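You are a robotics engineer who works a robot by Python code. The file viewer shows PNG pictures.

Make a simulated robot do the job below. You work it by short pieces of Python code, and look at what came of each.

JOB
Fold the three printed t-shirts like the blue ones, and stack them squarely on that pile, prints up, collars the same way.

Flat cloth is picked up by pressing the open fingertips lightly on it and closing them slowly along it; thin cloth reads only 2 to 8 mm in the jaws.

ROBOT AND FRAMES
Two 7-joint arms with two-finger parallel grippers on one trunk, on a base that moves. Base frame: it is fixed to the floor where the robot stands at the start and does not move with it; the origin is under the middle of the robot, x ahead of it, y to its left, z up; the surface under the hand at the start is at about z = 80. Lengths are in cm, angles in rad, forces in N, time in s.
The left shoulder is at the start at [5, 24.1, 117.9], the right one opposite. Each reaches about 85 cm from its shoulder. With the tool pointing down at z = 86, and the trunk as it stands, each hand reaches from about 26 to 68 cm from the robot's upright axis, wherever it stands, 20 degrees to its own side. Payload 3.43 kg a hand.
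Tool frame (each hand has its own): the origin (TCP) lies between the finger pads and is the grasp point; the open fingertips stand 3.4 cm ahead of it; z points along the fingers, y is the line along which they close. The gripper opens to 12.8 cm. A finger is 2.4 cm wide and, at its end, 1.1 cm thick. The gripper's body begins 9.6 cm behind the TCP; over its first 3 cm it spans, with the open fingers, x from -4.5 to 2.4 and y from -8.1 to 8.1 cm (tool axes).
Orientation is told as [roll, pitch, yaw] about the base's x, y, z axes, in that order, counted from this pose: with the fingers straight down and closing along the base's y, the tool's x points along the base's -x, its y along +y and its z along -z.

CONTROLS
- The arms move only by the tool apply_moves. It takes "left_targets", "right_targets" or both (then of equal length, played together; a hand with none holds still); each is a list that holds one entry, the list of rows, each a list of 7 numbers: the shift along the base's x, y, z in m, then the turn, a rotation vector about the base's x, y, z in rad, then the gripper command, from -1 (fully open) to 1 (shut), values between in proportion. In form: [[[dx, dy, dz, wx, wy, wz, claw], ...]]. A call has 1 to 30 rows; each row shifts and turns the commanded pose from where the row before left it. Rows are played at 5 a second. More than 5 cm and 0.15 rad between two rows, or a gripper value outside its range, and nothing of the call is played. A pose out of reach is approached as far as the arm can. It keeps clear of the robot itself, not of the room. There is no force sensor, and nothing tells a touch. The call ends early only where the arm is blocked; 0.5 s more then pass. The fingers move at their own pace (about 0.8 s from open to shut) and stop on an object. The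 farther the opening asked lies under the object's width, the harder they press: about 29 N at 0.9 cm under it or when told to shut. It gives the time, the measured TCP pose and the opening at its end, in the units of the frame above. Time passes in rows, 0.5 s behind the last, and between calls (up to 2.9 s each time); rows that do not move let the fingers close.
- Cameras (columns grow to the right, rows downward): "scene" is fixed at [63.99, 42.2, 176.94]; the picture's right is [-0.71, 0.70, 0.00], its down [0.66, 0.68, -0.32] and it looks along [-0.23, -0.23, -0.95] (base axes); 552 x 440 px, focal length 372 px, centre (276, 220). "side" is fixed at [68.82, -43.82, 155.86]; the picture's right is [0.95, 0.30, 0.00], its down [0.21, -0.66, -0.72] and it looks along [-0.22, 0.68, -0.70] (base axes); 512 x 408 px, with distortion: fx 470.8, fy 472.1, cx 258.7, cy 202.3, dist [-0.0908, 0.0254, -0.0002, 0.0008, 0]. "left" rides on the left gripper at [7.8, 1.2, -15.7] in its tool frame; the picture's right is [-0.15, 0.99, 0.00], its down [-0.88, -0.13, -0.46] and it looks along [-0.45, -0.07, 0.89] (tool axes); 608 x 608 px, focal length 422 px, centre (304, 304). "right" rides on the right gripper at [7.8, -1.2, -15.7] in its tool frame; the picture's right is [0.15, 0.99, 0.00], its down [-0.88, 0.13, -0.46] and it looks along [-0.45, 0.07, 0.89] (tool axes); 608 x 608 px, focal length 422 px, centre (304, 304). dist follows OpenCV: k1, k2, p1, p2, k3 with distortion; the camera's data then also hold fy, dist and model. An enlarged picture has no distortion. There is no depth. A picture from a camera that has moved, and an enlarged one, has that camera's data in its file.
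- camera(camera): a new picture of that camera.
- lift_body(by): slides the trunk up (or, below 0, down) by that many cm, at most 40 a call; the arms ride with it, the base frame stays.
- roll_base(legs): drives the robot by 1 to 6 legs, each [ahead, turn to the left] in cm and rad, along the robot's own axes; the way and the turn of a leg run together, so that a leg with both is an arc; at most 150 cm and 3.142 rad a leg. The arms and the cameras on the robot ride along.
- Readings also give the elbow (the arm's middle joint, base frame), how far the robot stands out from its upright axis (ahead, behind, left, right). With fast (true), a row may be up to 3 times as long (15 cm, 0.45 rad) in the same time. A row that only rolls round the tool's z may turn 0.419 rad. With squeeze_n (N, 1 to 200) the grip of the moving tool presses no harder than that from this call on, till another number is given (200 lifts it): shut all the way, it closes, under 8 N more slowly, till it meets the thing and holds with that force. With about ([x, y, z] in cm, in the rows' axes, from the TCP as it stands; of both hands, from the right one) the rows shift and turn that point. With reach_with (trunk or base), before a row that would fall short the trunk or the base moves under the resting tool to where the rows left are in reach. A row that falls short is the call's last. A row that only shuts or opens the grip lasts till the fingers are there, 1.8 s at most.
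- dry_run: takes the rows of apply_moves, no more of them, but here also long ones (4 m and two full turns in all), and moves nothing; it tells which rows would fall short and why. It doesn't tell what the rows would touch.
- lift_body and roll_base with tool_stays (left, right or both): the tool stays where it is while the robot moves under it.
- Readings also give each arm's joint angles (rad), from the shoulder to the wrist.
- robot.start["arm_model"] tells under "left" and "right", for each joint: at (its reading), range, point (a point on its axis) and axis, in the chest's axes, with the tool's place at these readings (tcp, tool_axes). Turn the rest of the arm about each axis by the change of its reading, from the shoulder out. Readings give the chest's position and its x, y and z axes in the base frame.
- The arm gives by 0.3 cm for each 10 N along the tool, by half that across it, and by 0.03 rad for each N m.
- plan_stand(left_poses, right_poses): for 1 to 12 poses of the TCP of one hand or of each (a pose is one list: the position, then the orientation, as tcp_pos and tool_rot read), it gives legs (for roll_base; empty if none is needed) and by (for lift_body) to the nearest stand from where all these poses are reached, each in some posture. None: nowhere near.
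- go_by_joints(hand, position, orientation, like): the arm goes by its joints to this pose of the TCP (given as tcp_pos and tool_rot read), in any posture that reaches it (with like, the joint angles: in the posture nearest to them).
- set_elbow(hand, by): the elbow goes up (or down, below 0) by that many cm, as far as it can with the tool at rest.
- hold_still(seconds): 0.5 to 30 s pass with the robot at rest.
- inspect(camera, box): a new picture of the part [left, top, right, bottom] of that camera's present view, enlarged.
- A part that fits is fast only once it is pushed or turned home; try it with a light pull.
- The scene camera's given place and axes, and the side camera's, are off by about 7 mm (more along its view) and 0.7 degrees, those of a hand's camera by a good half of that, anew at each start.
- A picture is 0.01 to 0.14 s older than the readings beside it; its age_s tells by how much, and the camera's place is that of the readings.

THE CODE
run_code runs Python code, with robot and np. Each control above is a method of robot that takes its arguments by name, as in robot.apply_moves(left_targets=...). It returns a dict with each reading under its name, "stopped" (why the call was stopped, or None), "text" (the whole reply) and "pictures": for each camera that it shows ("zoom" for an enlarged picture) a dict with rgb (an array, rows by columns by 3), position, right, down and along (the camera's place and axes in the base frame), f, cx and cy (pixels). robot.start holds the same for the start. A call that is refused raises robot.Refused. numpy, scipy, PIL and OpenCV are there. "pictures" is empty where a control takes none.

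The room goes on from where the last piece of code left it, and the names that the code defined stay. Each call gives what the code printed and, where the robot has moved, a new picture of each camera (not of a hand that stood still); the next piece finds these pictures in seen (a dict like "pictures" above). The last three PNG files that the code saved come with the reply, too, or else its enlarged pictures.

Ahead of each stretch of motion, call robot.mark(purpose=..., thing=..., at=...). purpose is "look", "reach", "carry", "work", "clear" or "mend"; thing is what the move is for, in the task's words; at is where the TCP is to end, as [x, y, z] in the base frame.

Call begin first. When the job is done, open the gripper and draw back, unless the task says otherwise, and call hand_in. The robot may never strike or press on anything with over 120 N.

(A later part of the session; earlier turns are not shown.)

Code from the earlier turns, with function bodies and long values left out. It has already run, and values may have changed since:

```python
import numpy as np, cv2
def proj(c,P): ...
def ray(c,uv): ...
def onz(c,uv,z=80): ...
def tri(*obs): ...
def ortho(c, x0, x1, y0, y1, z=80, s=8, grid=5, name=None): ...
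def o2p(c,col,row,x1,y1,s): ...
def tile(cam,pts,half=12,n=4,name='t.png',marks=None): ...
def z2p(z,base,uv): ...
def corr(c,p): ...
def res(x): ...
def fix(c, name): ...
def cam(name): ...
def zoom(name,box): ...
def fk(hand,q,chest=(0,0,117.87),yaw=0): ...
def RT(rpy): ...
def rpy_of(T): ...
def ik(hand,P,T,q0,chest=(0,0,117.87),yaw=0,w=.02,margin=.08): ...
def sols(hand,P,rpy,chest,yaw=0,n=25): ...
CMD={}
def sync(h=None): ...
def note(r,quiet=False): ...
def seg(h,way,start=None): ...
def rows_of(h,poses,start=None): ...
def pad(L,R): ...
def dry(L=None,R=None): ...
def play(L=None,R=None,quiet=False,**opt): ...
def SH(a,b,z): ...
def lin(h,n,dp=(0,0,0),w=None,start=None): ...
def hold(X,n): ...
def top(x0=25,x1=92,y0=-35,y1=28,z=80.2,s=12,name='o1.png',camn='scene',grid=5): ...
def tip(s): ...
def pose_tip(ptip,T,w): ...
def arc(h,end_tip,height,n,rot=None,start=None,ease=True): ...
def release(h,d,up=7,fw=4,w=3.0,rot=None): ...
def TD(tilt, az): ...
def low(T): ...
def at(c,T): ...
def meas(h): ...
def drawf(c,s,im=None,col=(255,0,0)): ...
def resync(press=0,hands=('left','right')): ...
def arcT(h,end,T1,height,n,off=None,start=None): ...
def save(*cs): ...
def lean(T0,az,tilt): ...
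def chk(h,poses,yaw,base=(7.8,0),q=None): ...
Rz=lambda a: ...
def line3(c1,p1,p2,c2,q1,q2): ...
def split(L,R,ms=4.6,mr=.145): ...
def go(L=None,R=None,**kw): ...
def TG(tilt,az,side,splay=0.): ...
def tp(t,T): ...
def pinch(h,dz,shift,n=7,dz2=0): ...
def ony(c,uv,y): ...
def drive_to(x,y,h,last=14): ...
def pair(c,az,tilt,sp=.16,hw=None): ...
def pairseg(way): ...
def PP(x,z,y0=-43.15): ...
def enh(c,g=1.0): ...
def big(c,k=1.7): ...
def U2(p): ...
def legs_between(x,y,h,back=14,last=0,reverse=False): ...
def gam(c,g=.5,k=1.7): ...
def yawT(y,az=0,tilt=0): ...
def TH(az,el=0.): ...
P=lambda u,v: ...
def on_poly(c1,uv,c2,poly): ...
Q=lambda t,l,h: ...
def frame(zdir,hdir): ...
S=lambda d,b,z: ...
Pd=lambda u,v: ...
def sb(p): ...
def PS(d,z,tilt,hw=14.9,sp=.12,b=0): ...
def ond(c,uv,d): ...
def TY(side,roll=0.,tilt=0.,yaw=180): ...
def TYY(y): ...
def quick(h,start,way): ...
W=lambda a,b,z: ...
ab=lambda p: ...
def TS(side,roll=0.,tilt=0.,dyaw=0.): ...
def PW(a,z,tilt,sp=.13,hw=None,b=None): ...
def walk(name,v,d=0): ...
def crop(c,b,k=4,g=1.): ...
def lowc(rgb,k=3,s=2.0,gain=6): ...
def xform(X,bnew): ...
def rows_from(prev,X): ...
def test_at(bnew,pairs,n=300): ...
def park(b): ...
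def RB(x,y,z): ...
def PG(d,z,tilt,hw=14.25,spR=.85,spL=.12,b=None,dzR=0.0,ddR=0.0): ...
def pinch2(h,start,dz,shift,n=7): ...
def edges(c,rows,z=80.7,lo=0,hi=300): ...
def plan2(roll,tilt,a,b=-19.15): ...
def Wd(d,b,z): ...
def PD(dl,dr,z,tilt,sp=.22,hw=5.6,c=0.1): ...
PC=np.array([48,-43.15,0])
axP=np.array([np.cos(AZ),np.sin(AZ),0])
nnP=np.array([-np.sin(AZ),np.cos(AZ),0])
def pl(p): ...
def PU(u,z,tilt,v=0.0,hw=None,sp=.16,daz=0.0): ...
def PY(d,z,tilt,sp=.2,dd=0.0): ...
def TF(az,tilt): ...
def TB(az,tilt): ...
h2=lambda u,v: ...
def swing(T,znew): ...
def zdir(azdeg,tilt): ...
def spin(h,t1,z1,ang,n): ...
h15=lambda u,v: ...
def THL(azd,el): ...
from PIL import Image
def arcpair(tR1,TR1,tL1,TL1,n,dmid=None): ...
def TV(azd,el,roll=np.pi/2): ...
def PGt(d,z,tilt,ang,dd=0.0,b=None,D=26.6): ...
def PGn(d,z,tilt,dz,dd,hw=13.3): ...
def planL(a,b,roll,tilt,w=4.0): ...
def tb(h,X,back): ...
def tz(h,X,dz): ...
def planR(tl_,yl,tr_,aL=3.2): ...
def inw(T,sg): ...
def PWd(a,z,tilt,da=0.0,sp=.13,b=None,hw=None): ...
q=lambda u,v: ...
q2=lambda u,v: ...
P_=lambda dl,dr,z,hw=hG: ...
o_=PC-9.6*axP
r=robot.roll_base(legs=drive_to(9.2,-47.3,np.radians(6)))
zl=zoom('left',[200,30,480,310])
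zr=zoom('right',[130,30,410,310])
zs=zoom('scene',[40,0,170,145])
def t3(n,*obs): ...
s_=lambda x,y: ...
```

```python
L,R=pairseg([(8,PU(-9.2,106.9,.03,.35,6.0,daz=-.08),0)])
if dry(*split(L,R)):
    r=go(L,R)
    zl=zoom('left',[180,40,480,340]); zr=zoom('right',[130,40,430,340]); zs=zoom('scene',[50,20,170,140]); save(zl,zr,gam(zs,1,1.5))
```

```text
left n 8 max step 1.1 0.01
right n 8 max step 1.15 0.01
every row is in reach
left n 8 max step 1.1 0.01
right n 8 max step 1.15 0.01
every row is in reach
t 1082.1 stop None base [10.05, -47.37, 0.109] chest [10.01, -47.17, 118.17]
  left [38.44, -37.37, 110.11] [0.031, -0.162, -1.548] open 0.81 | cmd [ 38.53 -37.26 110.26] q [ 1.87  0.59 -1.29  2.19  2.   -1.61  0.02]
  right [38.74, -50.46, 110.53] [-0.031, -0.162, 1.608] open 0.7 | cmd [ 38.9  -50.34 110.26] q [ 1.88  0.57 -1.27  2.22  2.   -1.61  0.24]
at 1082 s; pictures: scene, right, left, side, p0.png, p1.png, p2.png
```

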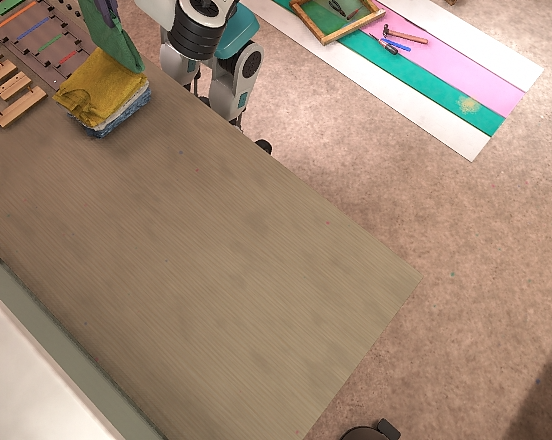

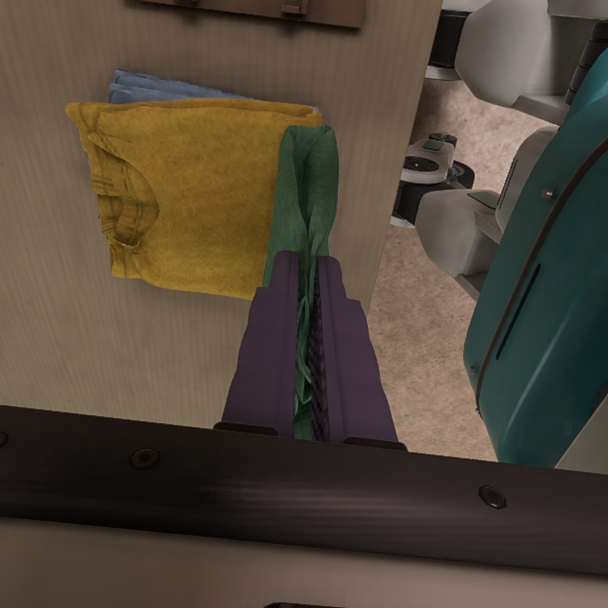

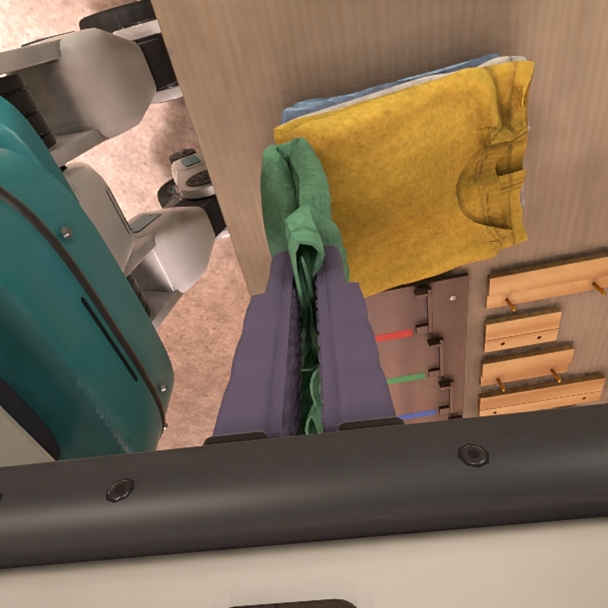

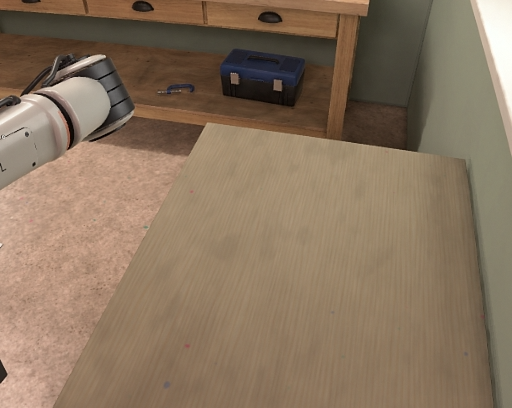

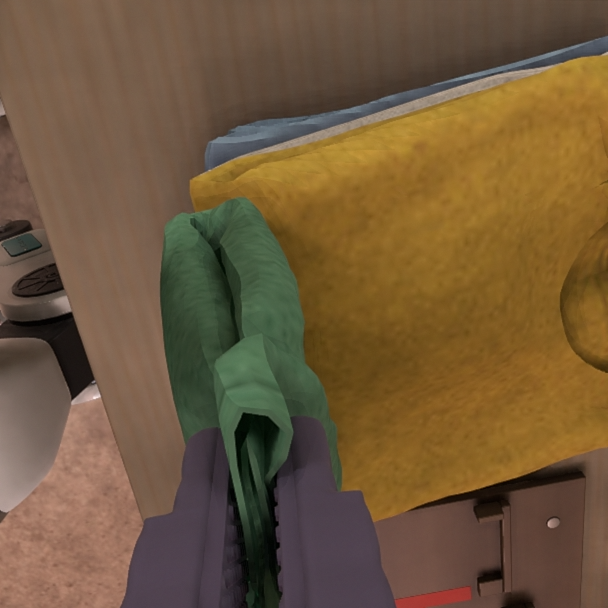

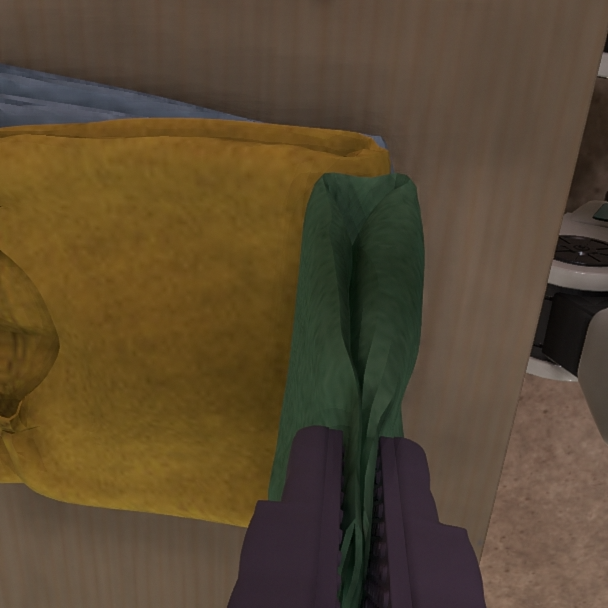

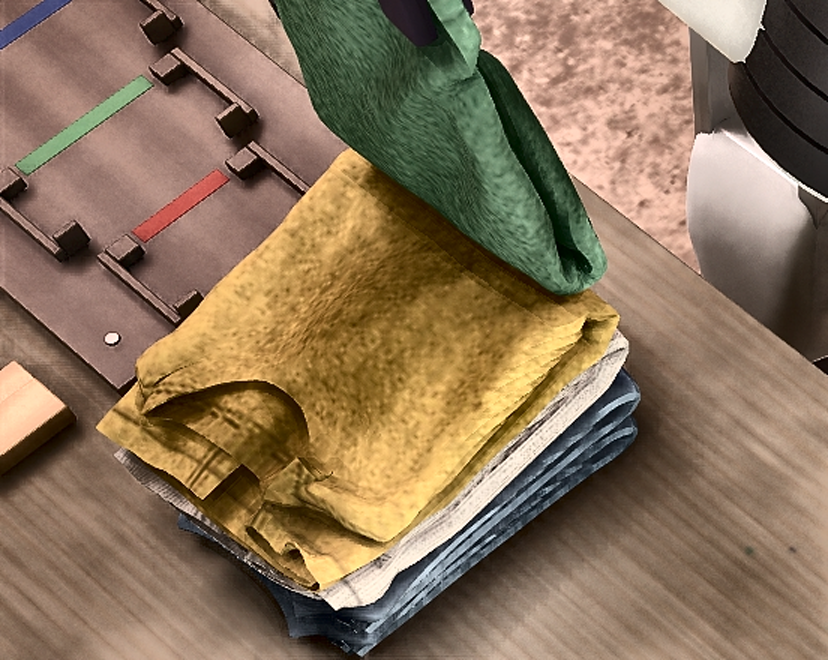

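```python
t3('Y fold L',(zl,(191,181)),(zs,s_(618,314)))
t3('Y fold R',(zr,(387,151)),(zs,s_(348,149)))
t3('G L back',(zl,(172,218)),(zs,s_(604,275)))
t3('G L front',(zl,(245,198)),(zs,s_(558,292)))
t3('G R front',(zr,(322,175)),(zs,s_(318,113)))
for uv in[(322,175),(410,176)]: print('G R',pl(onz(zr,uv,91.6)))
for uv in[(172,218),(245,198)]: print('G L',pl(onz(zl,uv,91.4)))
print(pl(tip(meas('left'))),pl(tip(meas('right'))))
```

```text
Y fold L [-9.88  8.77 88.49] [0.01, 0.01]
Y fold R [-8.86 -9.57 88.73] [0.85, 0.85]
G L back [-10.65   7.92  90.13] [0.19, 0.19]
G L front [-7.74  8.41 91.78] [0.19, 0.19]
G R front [-7.39 -9.06 92.16] [0.08, 0.08]
G R [-7.42 -8.9  91.6 ]
G R [-10.59  -9.15  91.6 ]
G L [-10.69   8.35  91.4 ]
G L [-7.9   8.41 91.4 ]
[ -8.82   6.22 106.76] [ -9.85  -5.73 107.18]
at 1082 s; pictures: none, as the robot has not moved
```

```python
v0=.4
L,R=pairseg([(3,PU(-8.9,105.0,0,v0,6.0,daz=-.08),0),(3,PU(-6.3,104.1,-.1,v0,6.0,daz=-.06),0),(6,PU(.3,99.9,-.35,v0,6.0,daz=-.02),0),(5,PU(4.1,94.1,-.55,v0,6.0),0),(4,PU(4.9,91.0,-.62,v0,6.0),0)])
if dry(*split(L,R)):
    robot.mark(purpose='carry',thing='folded green t-shirt',at=[float(x) for x in (L[-1]['p']+R[-1]['p'])/2])
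    r=go(L,R)
    cl=cam('left'); cr=cam('right')
    zs=zoom('scene',[50,20,170,140]); save(gam(zs,1,1.5))
```

```text
left n 21 max step 1.64 0.042
right n 21 max step 1.68 0.042
every row is in reach
left n 21 max step 1.64 0.042
right n 21 max step 1.68 0.042
every row is in reach
t 1087.1 stop None base [10.05, -47.37, 0.109] chest [9.99, -47.19, 118.39]
  left [53.94, -35.43, 93.51] [-0.617, -0.129, -1.373] open 0.81 | cmd [ 54.06 -35.51  93.73] q [ 1.44  0.25 -1.52  1.    2.   -1.84 -0.7 ]
  right [55.52, -48.61, 93.72] [0.627, -0.131, 1.585] open 0.7 | cmd [ 55.47 -48.52  93.73] q [ 1.44  0.22 -1.51  0.98  2.   -1.85 -0.7 ]
at 1087 s; pictures: scene, right, left, side, p0.png
```

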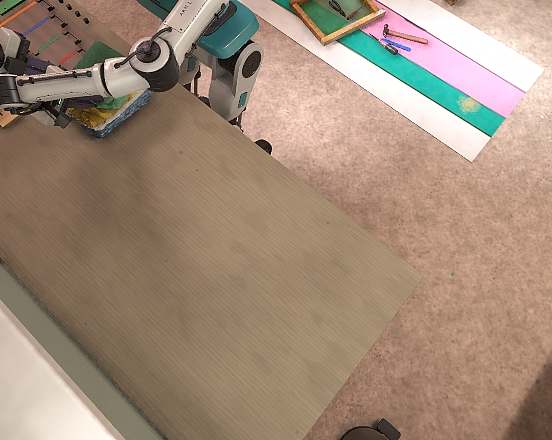

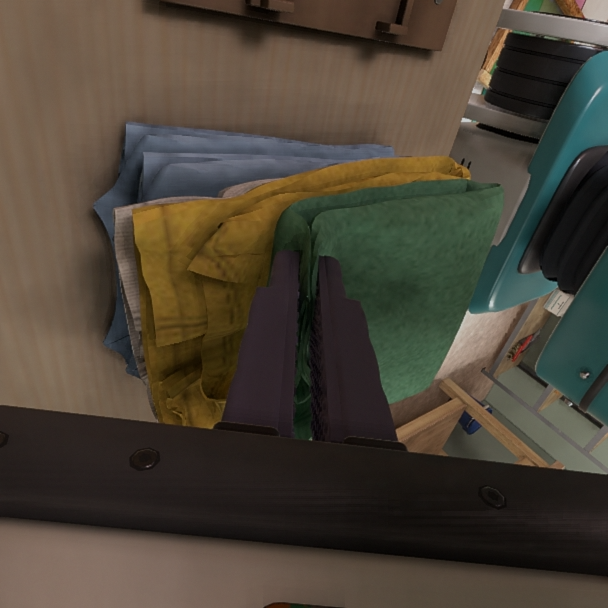

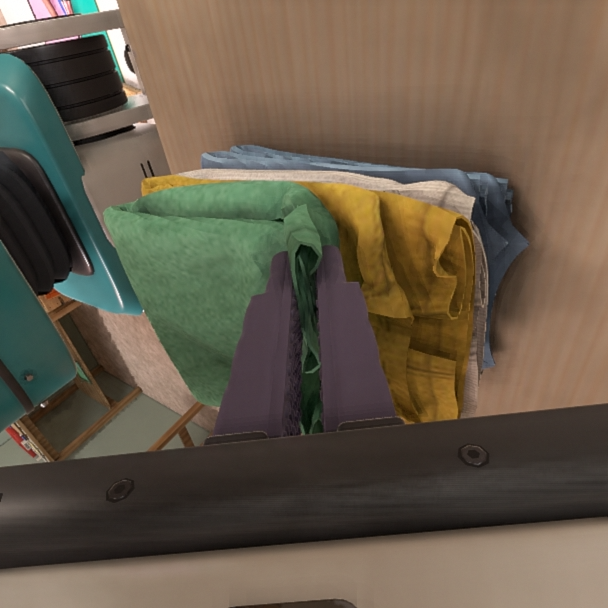

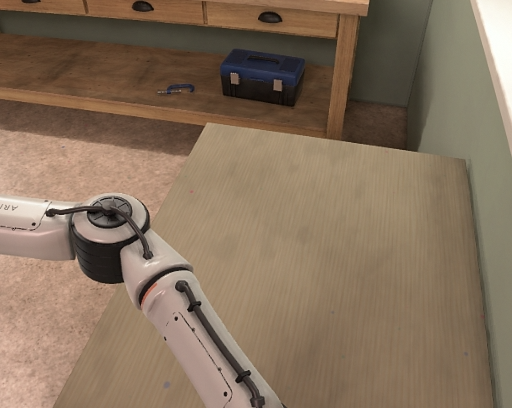

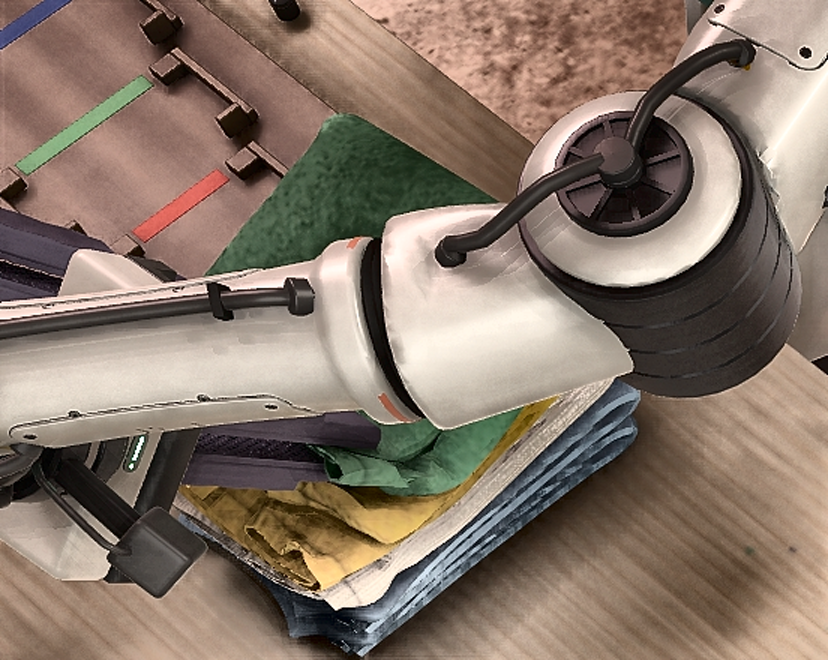

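```python
t3('G fold R',(cr,(501,186)),(zs,s_(338,113)))
for z_ in(90.5,91.5,92.5): print(z_,'G L',pl(onz(cl,(105,210),z_)),'G R',pl(onz(cr,(501,186),z_)))
print('Y L',pl(onz(cl,(142,181),88.5)),'Y R',pl(onz(cr,(470,168),88.7)))
print(pl(tip(meas('left'))),pl(tip(meas('right'))))
zl=zoom('left',[90,130,420,460]); zr=zoom('right',[190,120,520,450]); save(zl,zr)
```

```text
G fold R [-8.32 -9.23 91.3 ] [0.01, 0.01]
90.5 G L [-11.79   7.59  90.5 ] G R [-9.82 -8.78 90.5 ]
91.5 G L [-9.8   8.29 91.5 ] G R [-7.92 -9.35 91.5 ]
92.5 G L [-7.82  8.99 92.5 ] G R [-6.02 -9.91 92.5 ]
Y L [-9.46  9.02 88.5 ] Y R [-8.61 -9.36 88.7 ]
[ 4.81  6.5  90.76] [ 4.93 -5.69 90.99]
at 1087 s; pictures: p0.png, p1.png
```

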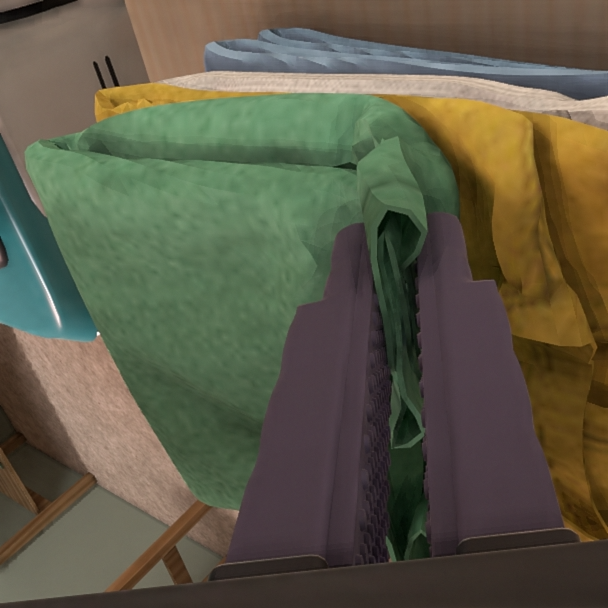

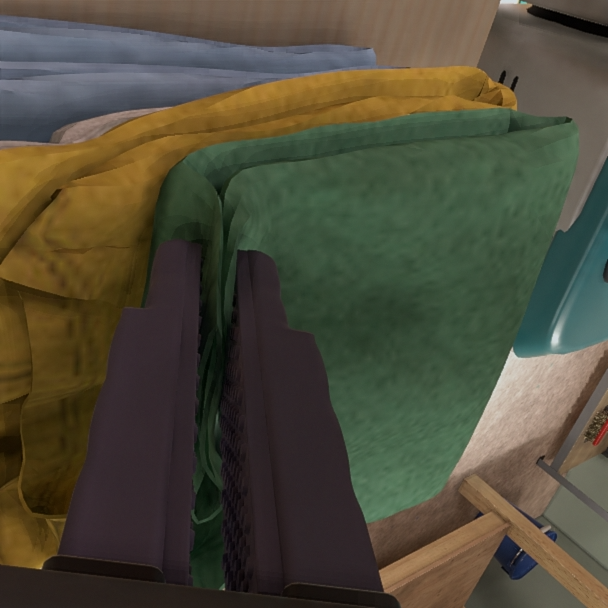

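```python
hY=6.0
L,R=pairseg([(3,PU(5.1,91.4,-.62,v0,hY),3.0),(1,PU(5.2,91.45,-.62,v0,hY),3.0),(5,PU(10.3,92.4,-.48,v0,hY),3.0),(3,PU(12.2,96.3,-.33,v0,6.2),3.0),(6,PU(7,106,-.05,v0,7.2),6.0)])
if dry(*split(L,R)):
    robot.mark(purpose='clear',thing='folded green t-shirt',at=[float(x) for x in (L[-1]['p']+R[-1]['p'])/2])
    r=go(L,R)
    cl=cam('left'); cr=cam('right')
    zs=zoom('scene',[40,15,170,145]); save(gam(zs,1,1.5))
```

```text
left n 18 max step 2.6 0.05
right n 18 max step 2.59 0.05
every row is in reach
left n 18 max step 2.6 0.05
right n 18 max step 2.59 0.05
every row is in reach
t 1091.9 stop None base [10.05, -47.37, 0.109] chest [9.95, -47.22, 117.92]
  left [54.1, -34.44, 109.25] [-0.05, -0.162, -1.454] open 6.05 | cmd [ 54.25 -34.28 109.35] q [ 1.82  0.5  -1.45  1.59  1.91 -1.68 -0.42]
  right [55.72, -49.77, 109.5] [0.054, -0.158, 1.67] open 5.98 | cmd [ 55.92 -49.67 109.35] q [ 1.79  0.48 -1.4   1.57  1.89 -1.71 -0.4 ]
at 1092 s; pictures: scene, right, left, side, p0.png
```

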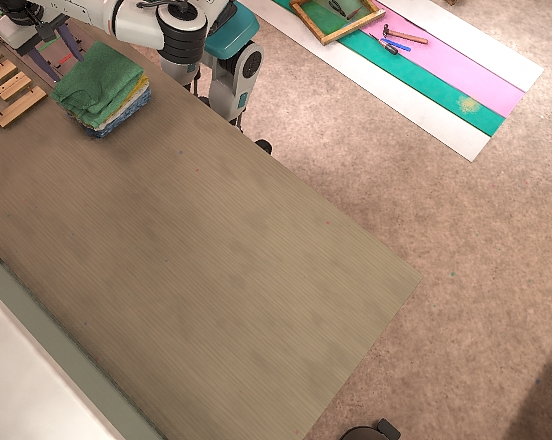

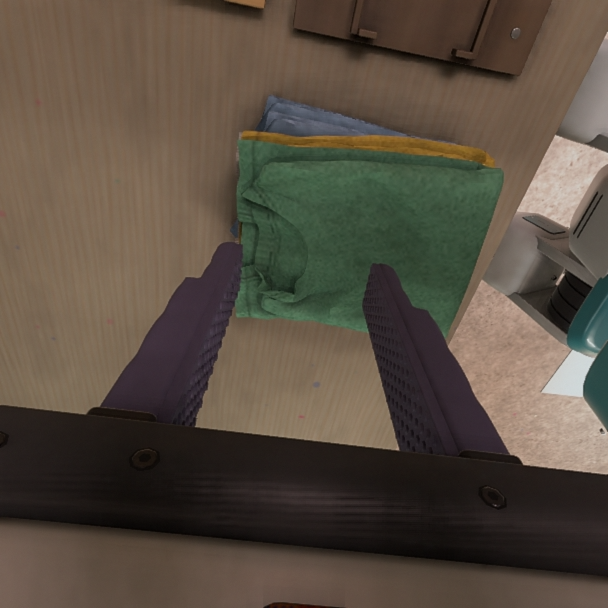

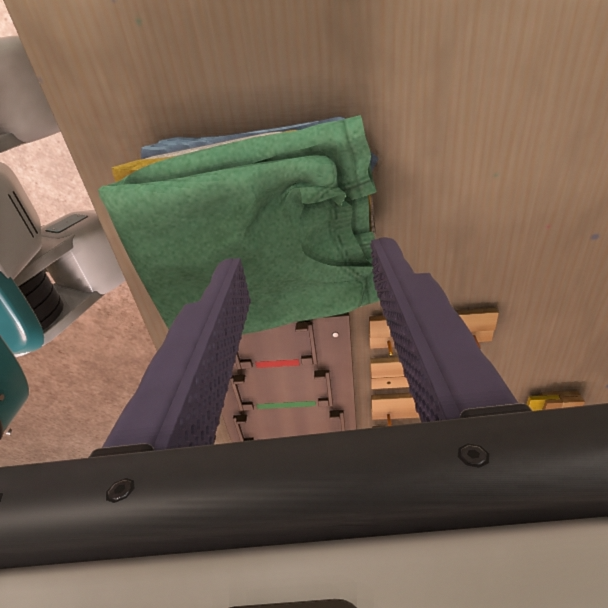

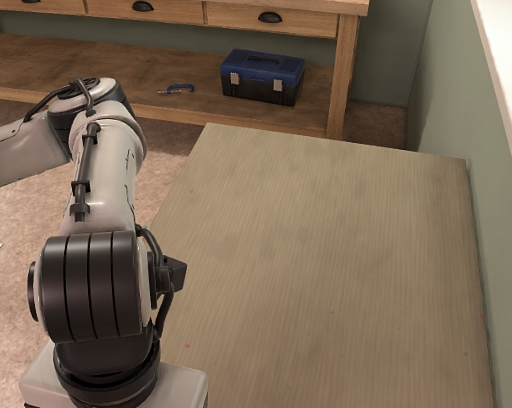

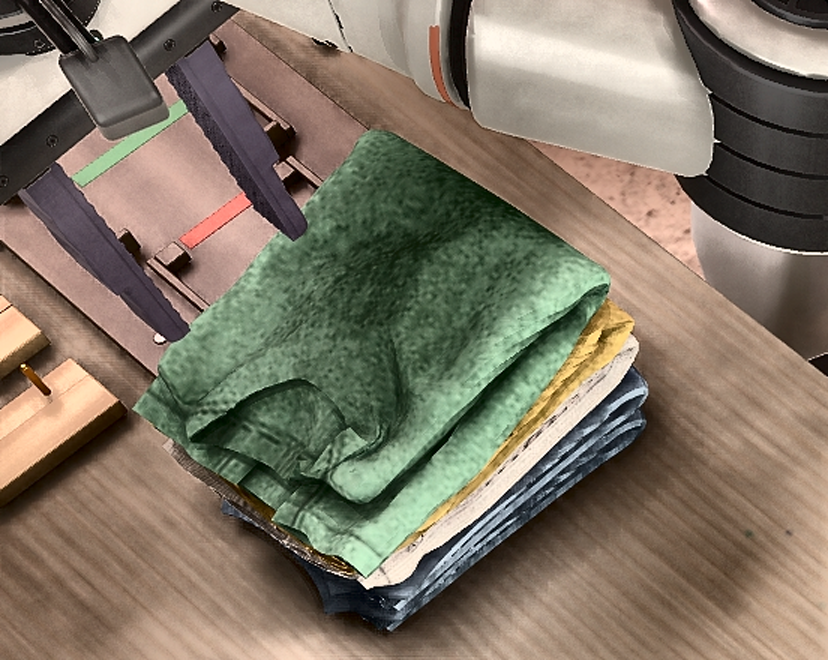

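```python
zl=zoom('left',[85,70,405,390]); zr=zoom('right',[205,60,525,380]); save(zl,zr)
t3('G fold L',(cl,(100,187)),(zs,s_(610,280)))
t3('G fold R',(cr,(502,170)),(zs,s_(370,129)))
t3('G hem L',(cl,(361,116)),(cr,(236,316)),(zs,s_(367,576)))
t3('G hem R',(cr,(240,139)),(zs,s_(133,410)))
t3('Y fold L',(cl,(112,168)),(zs,s_(634,322)))
```

```text
G fold L [-10.03   8.24  90.8 ] [0.03, 0.03]
G fold R [-8.5  -9.28 91.33] [0.13, 0.13]
G hem L [10.93 10.15 88.1 ] [0.11, 0.06, 0.1]
G hem R [11.86 -7.75 87.87] [0.17, 0.17]
Y fold L [-10.12   8.7   87.7 ] [0.02, 0.02]
at 1092 s; pictures: p0.png, p1.png
```

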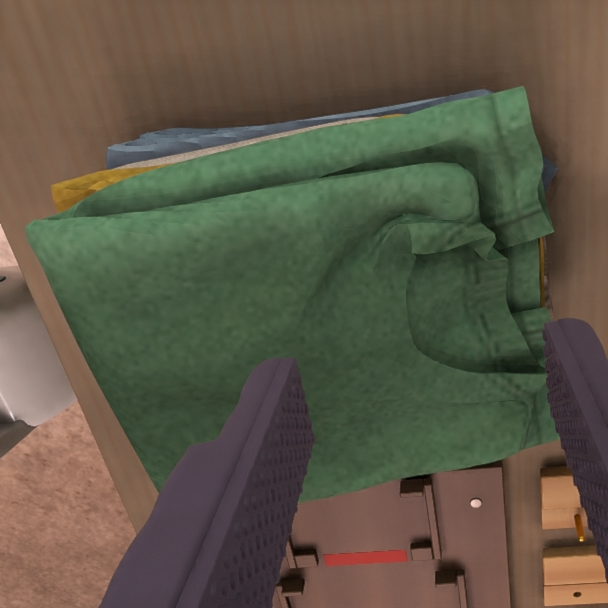

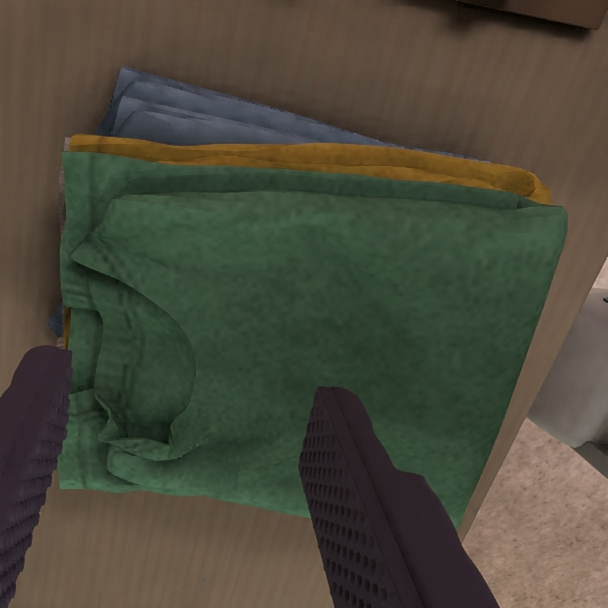

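```python
t3('G shoulder L',(zl,(470,172)),(zr,(112,470)),(zs,s_(362,500)))
t3('G shoulder R',(zr,(112,200)),(zs,s_(163,362)))
t3('G neck',(zl,(408,315)),(zr,(196,365)))
t3('blue hem L',(zl,(488,91)),(zs,s_(390,631)))
t3('blue fold L',(zl,(110,150)),(zs,s_(647,420)))
print('blue hem R',pl(onz(zr,(121,69),80.6)))
def orth(c,z,name,s=22):
    us=np.arange(15,-15,-1/s); vs=np.arange(14,-14,-1/s)
    U,V=np.meshgrid(us,vs,indexing='ij')
    Pw=PC[None,None,:]+U[...,None]*axP+V[...,None]*nnP; Pw[...,2]=z(U,V) if callable(z) else z
    uv=proj(c,Pw.reshape(-1,3)).reshape(U.shape+(2,)).astype(np.float32)
    im=cv2.remap(np.ascontiguousarray(c['rgb']),uv[...,0],uv[...,1],cv2.INTER_CUBIC)
    f=lambda u,v:(int((14-v)*s),int((15-u)*s))
    cv2.rectangle(im,f(11.7,9),f(-10.2,-9),(255,255,255),1)
    Image.fromarray(im).save(name); return im
zf=lambda U,V: np.interp(U,[-10,-6,3,9,12],[91,91.8,91,89.5,88])
o1=orth(zs,zf,'o1.png'); o2=orth(cr,zf,'o2.png'); o3=orth(cl,zf,'o3.png')
```

```text
G shoulder L [ 8.26  7.56 89.57] [0.2, 0.06, 0.16]
G shoulder R [ 9.42 -6.65 90.21] [0.12, 0.12]
G neck [ 4.82  1.06 89.15] [0.04, 0.04]
blue hem L [10.48  8.01 80.38] [0.89, 0.89]
blue fold L [-9.06  8.46 80.98] [0.81, 0.81]
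blue hem R [ 9.88 -9.85 80.6 ]
at 1092 s; pictures: o1.png, o2.png, o3.png
```

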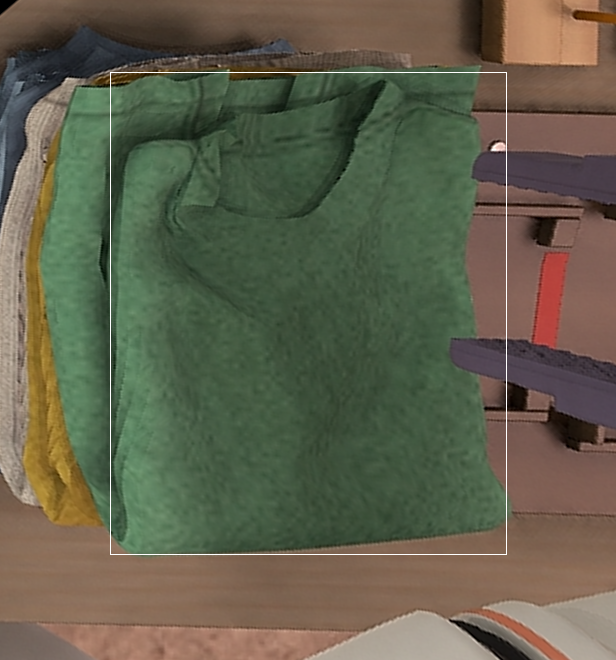

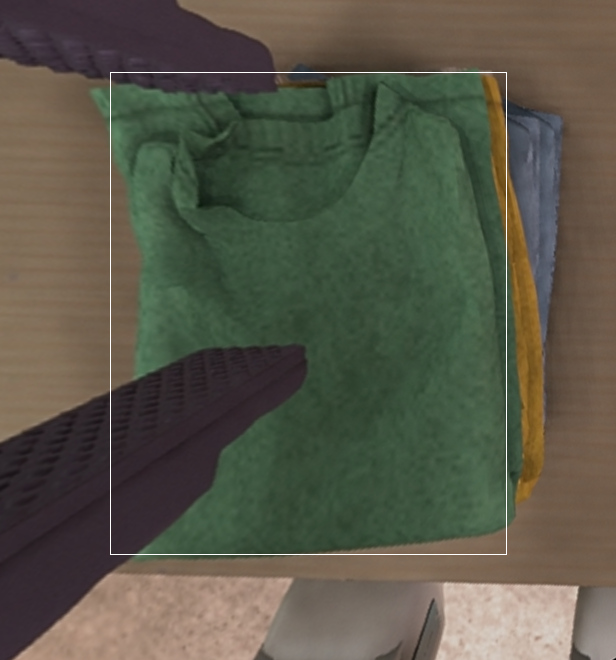

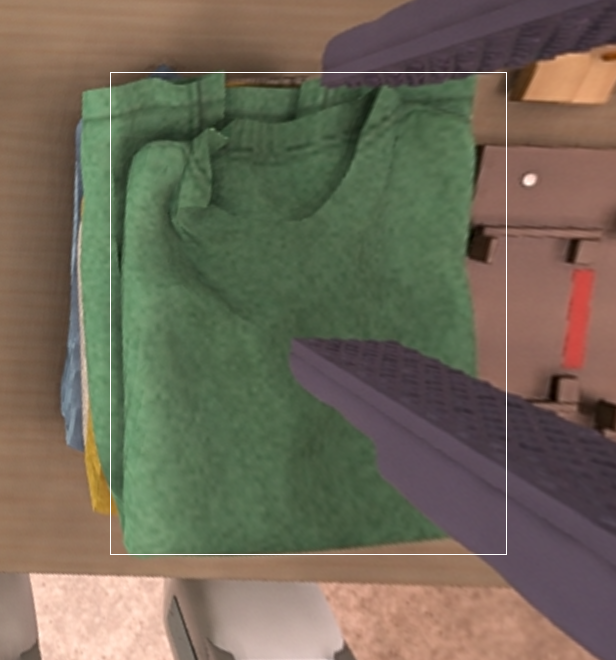

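```python
L,R=pairseg([(9,PU(-11,113,.05,v0,14.0,sp=.1),12.8)])
if dry(*split(L,R)):
    robot.mark(purpose='clear',thing='stack of folded t-shirts',at=[float(x) for x in (L[-1]['p']+R[-1]['p'])/2])
    r=go(L,R)
    cl=cam('left'); cr=cam('right')
    zs=zoom('scene',[40,15,170,145]); save(gam(zs,1,1.5))
```

```text
left n 9 max step 2.3 0.013
right n 9 max step 2.3 0.013
every row is in reach
left n 9 max step 2.3 0.013
right n 9 max step 2.3 0.013
every row is in reach
t 1094.3 stop None base [10.05, -47.37, 0.109] chest [10.0, -47.18, 118.18]
  left [35.3, -29.74, 116.33] [0.052, -0.102, -1.467] open 12.8 | cmd [ 35.3  -29.7  116.38] q [ 2.06  0.81 -1.23  2.22  2.24 -1.78 -0.  ]
  right [38.22, -58.42, 116.24] [-0.047, -0.104, 1.684] open 12.81 | cmd [ 38.4  -58.21 116.38] q [ 2.03  0.78 -1.19  2.21  2.24 -1.79  0.03]
at 1094 s; pictures: scene, right, left, side, p0.png
```

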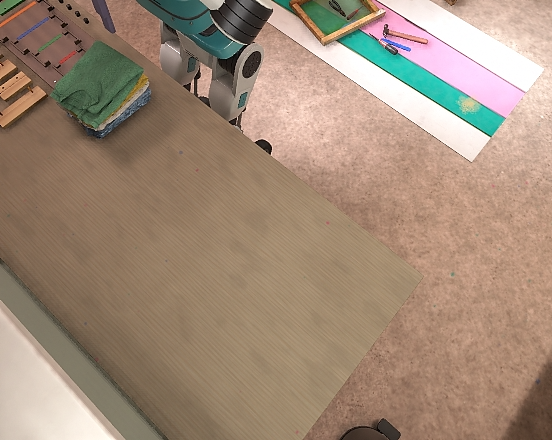

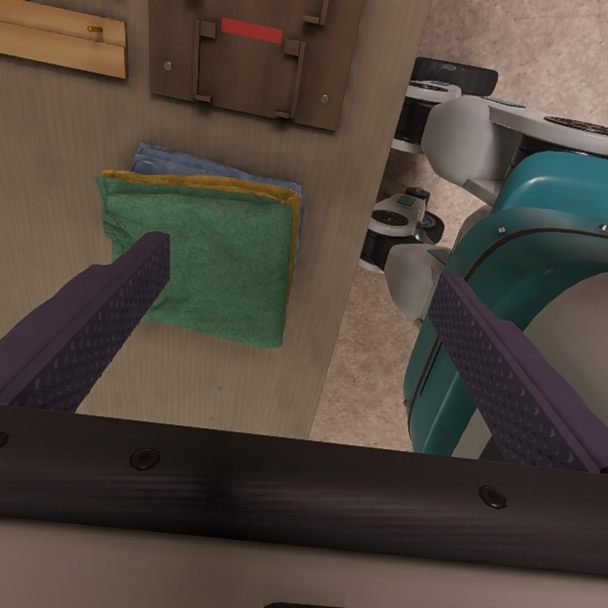

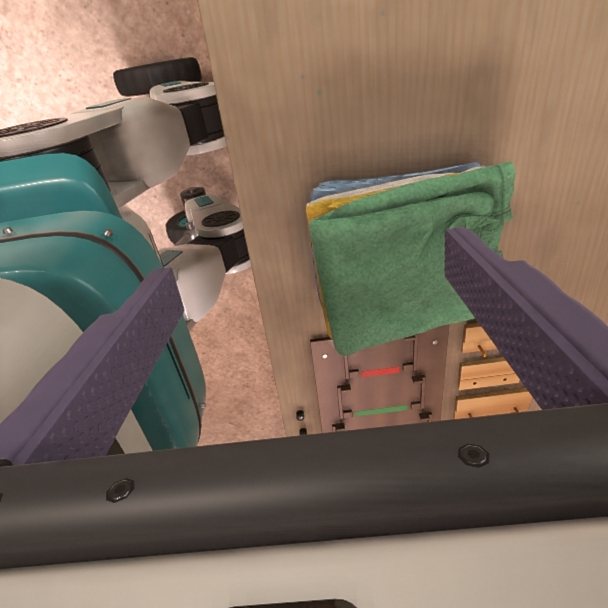

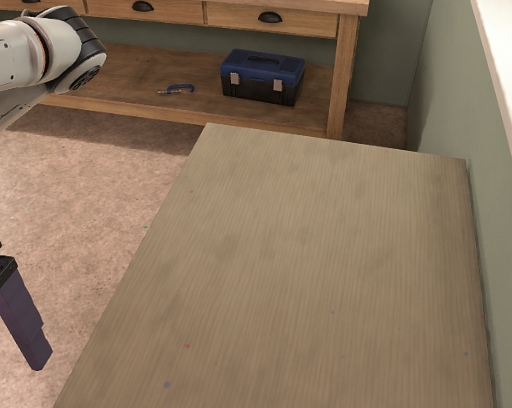

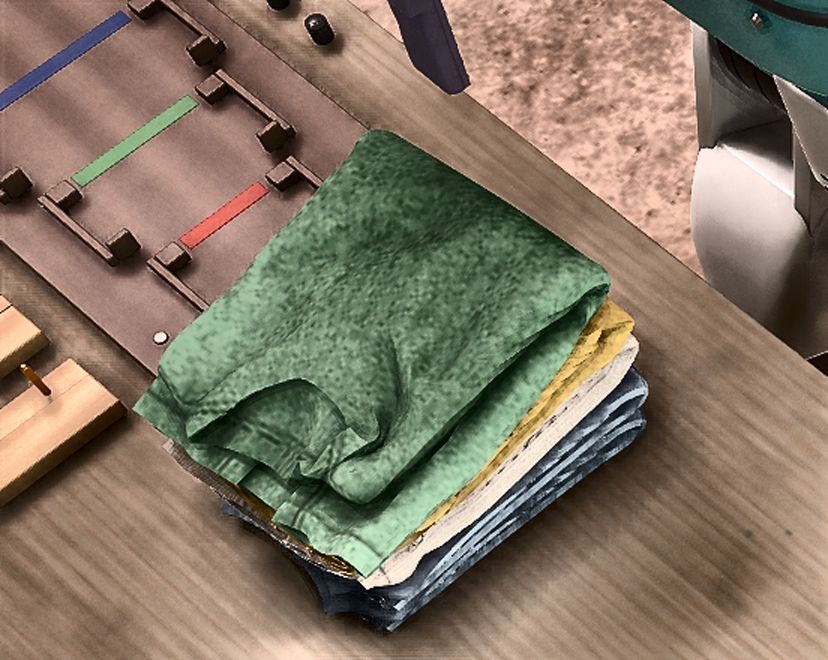

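Request:
hand_in()

```text
Handed in.
```

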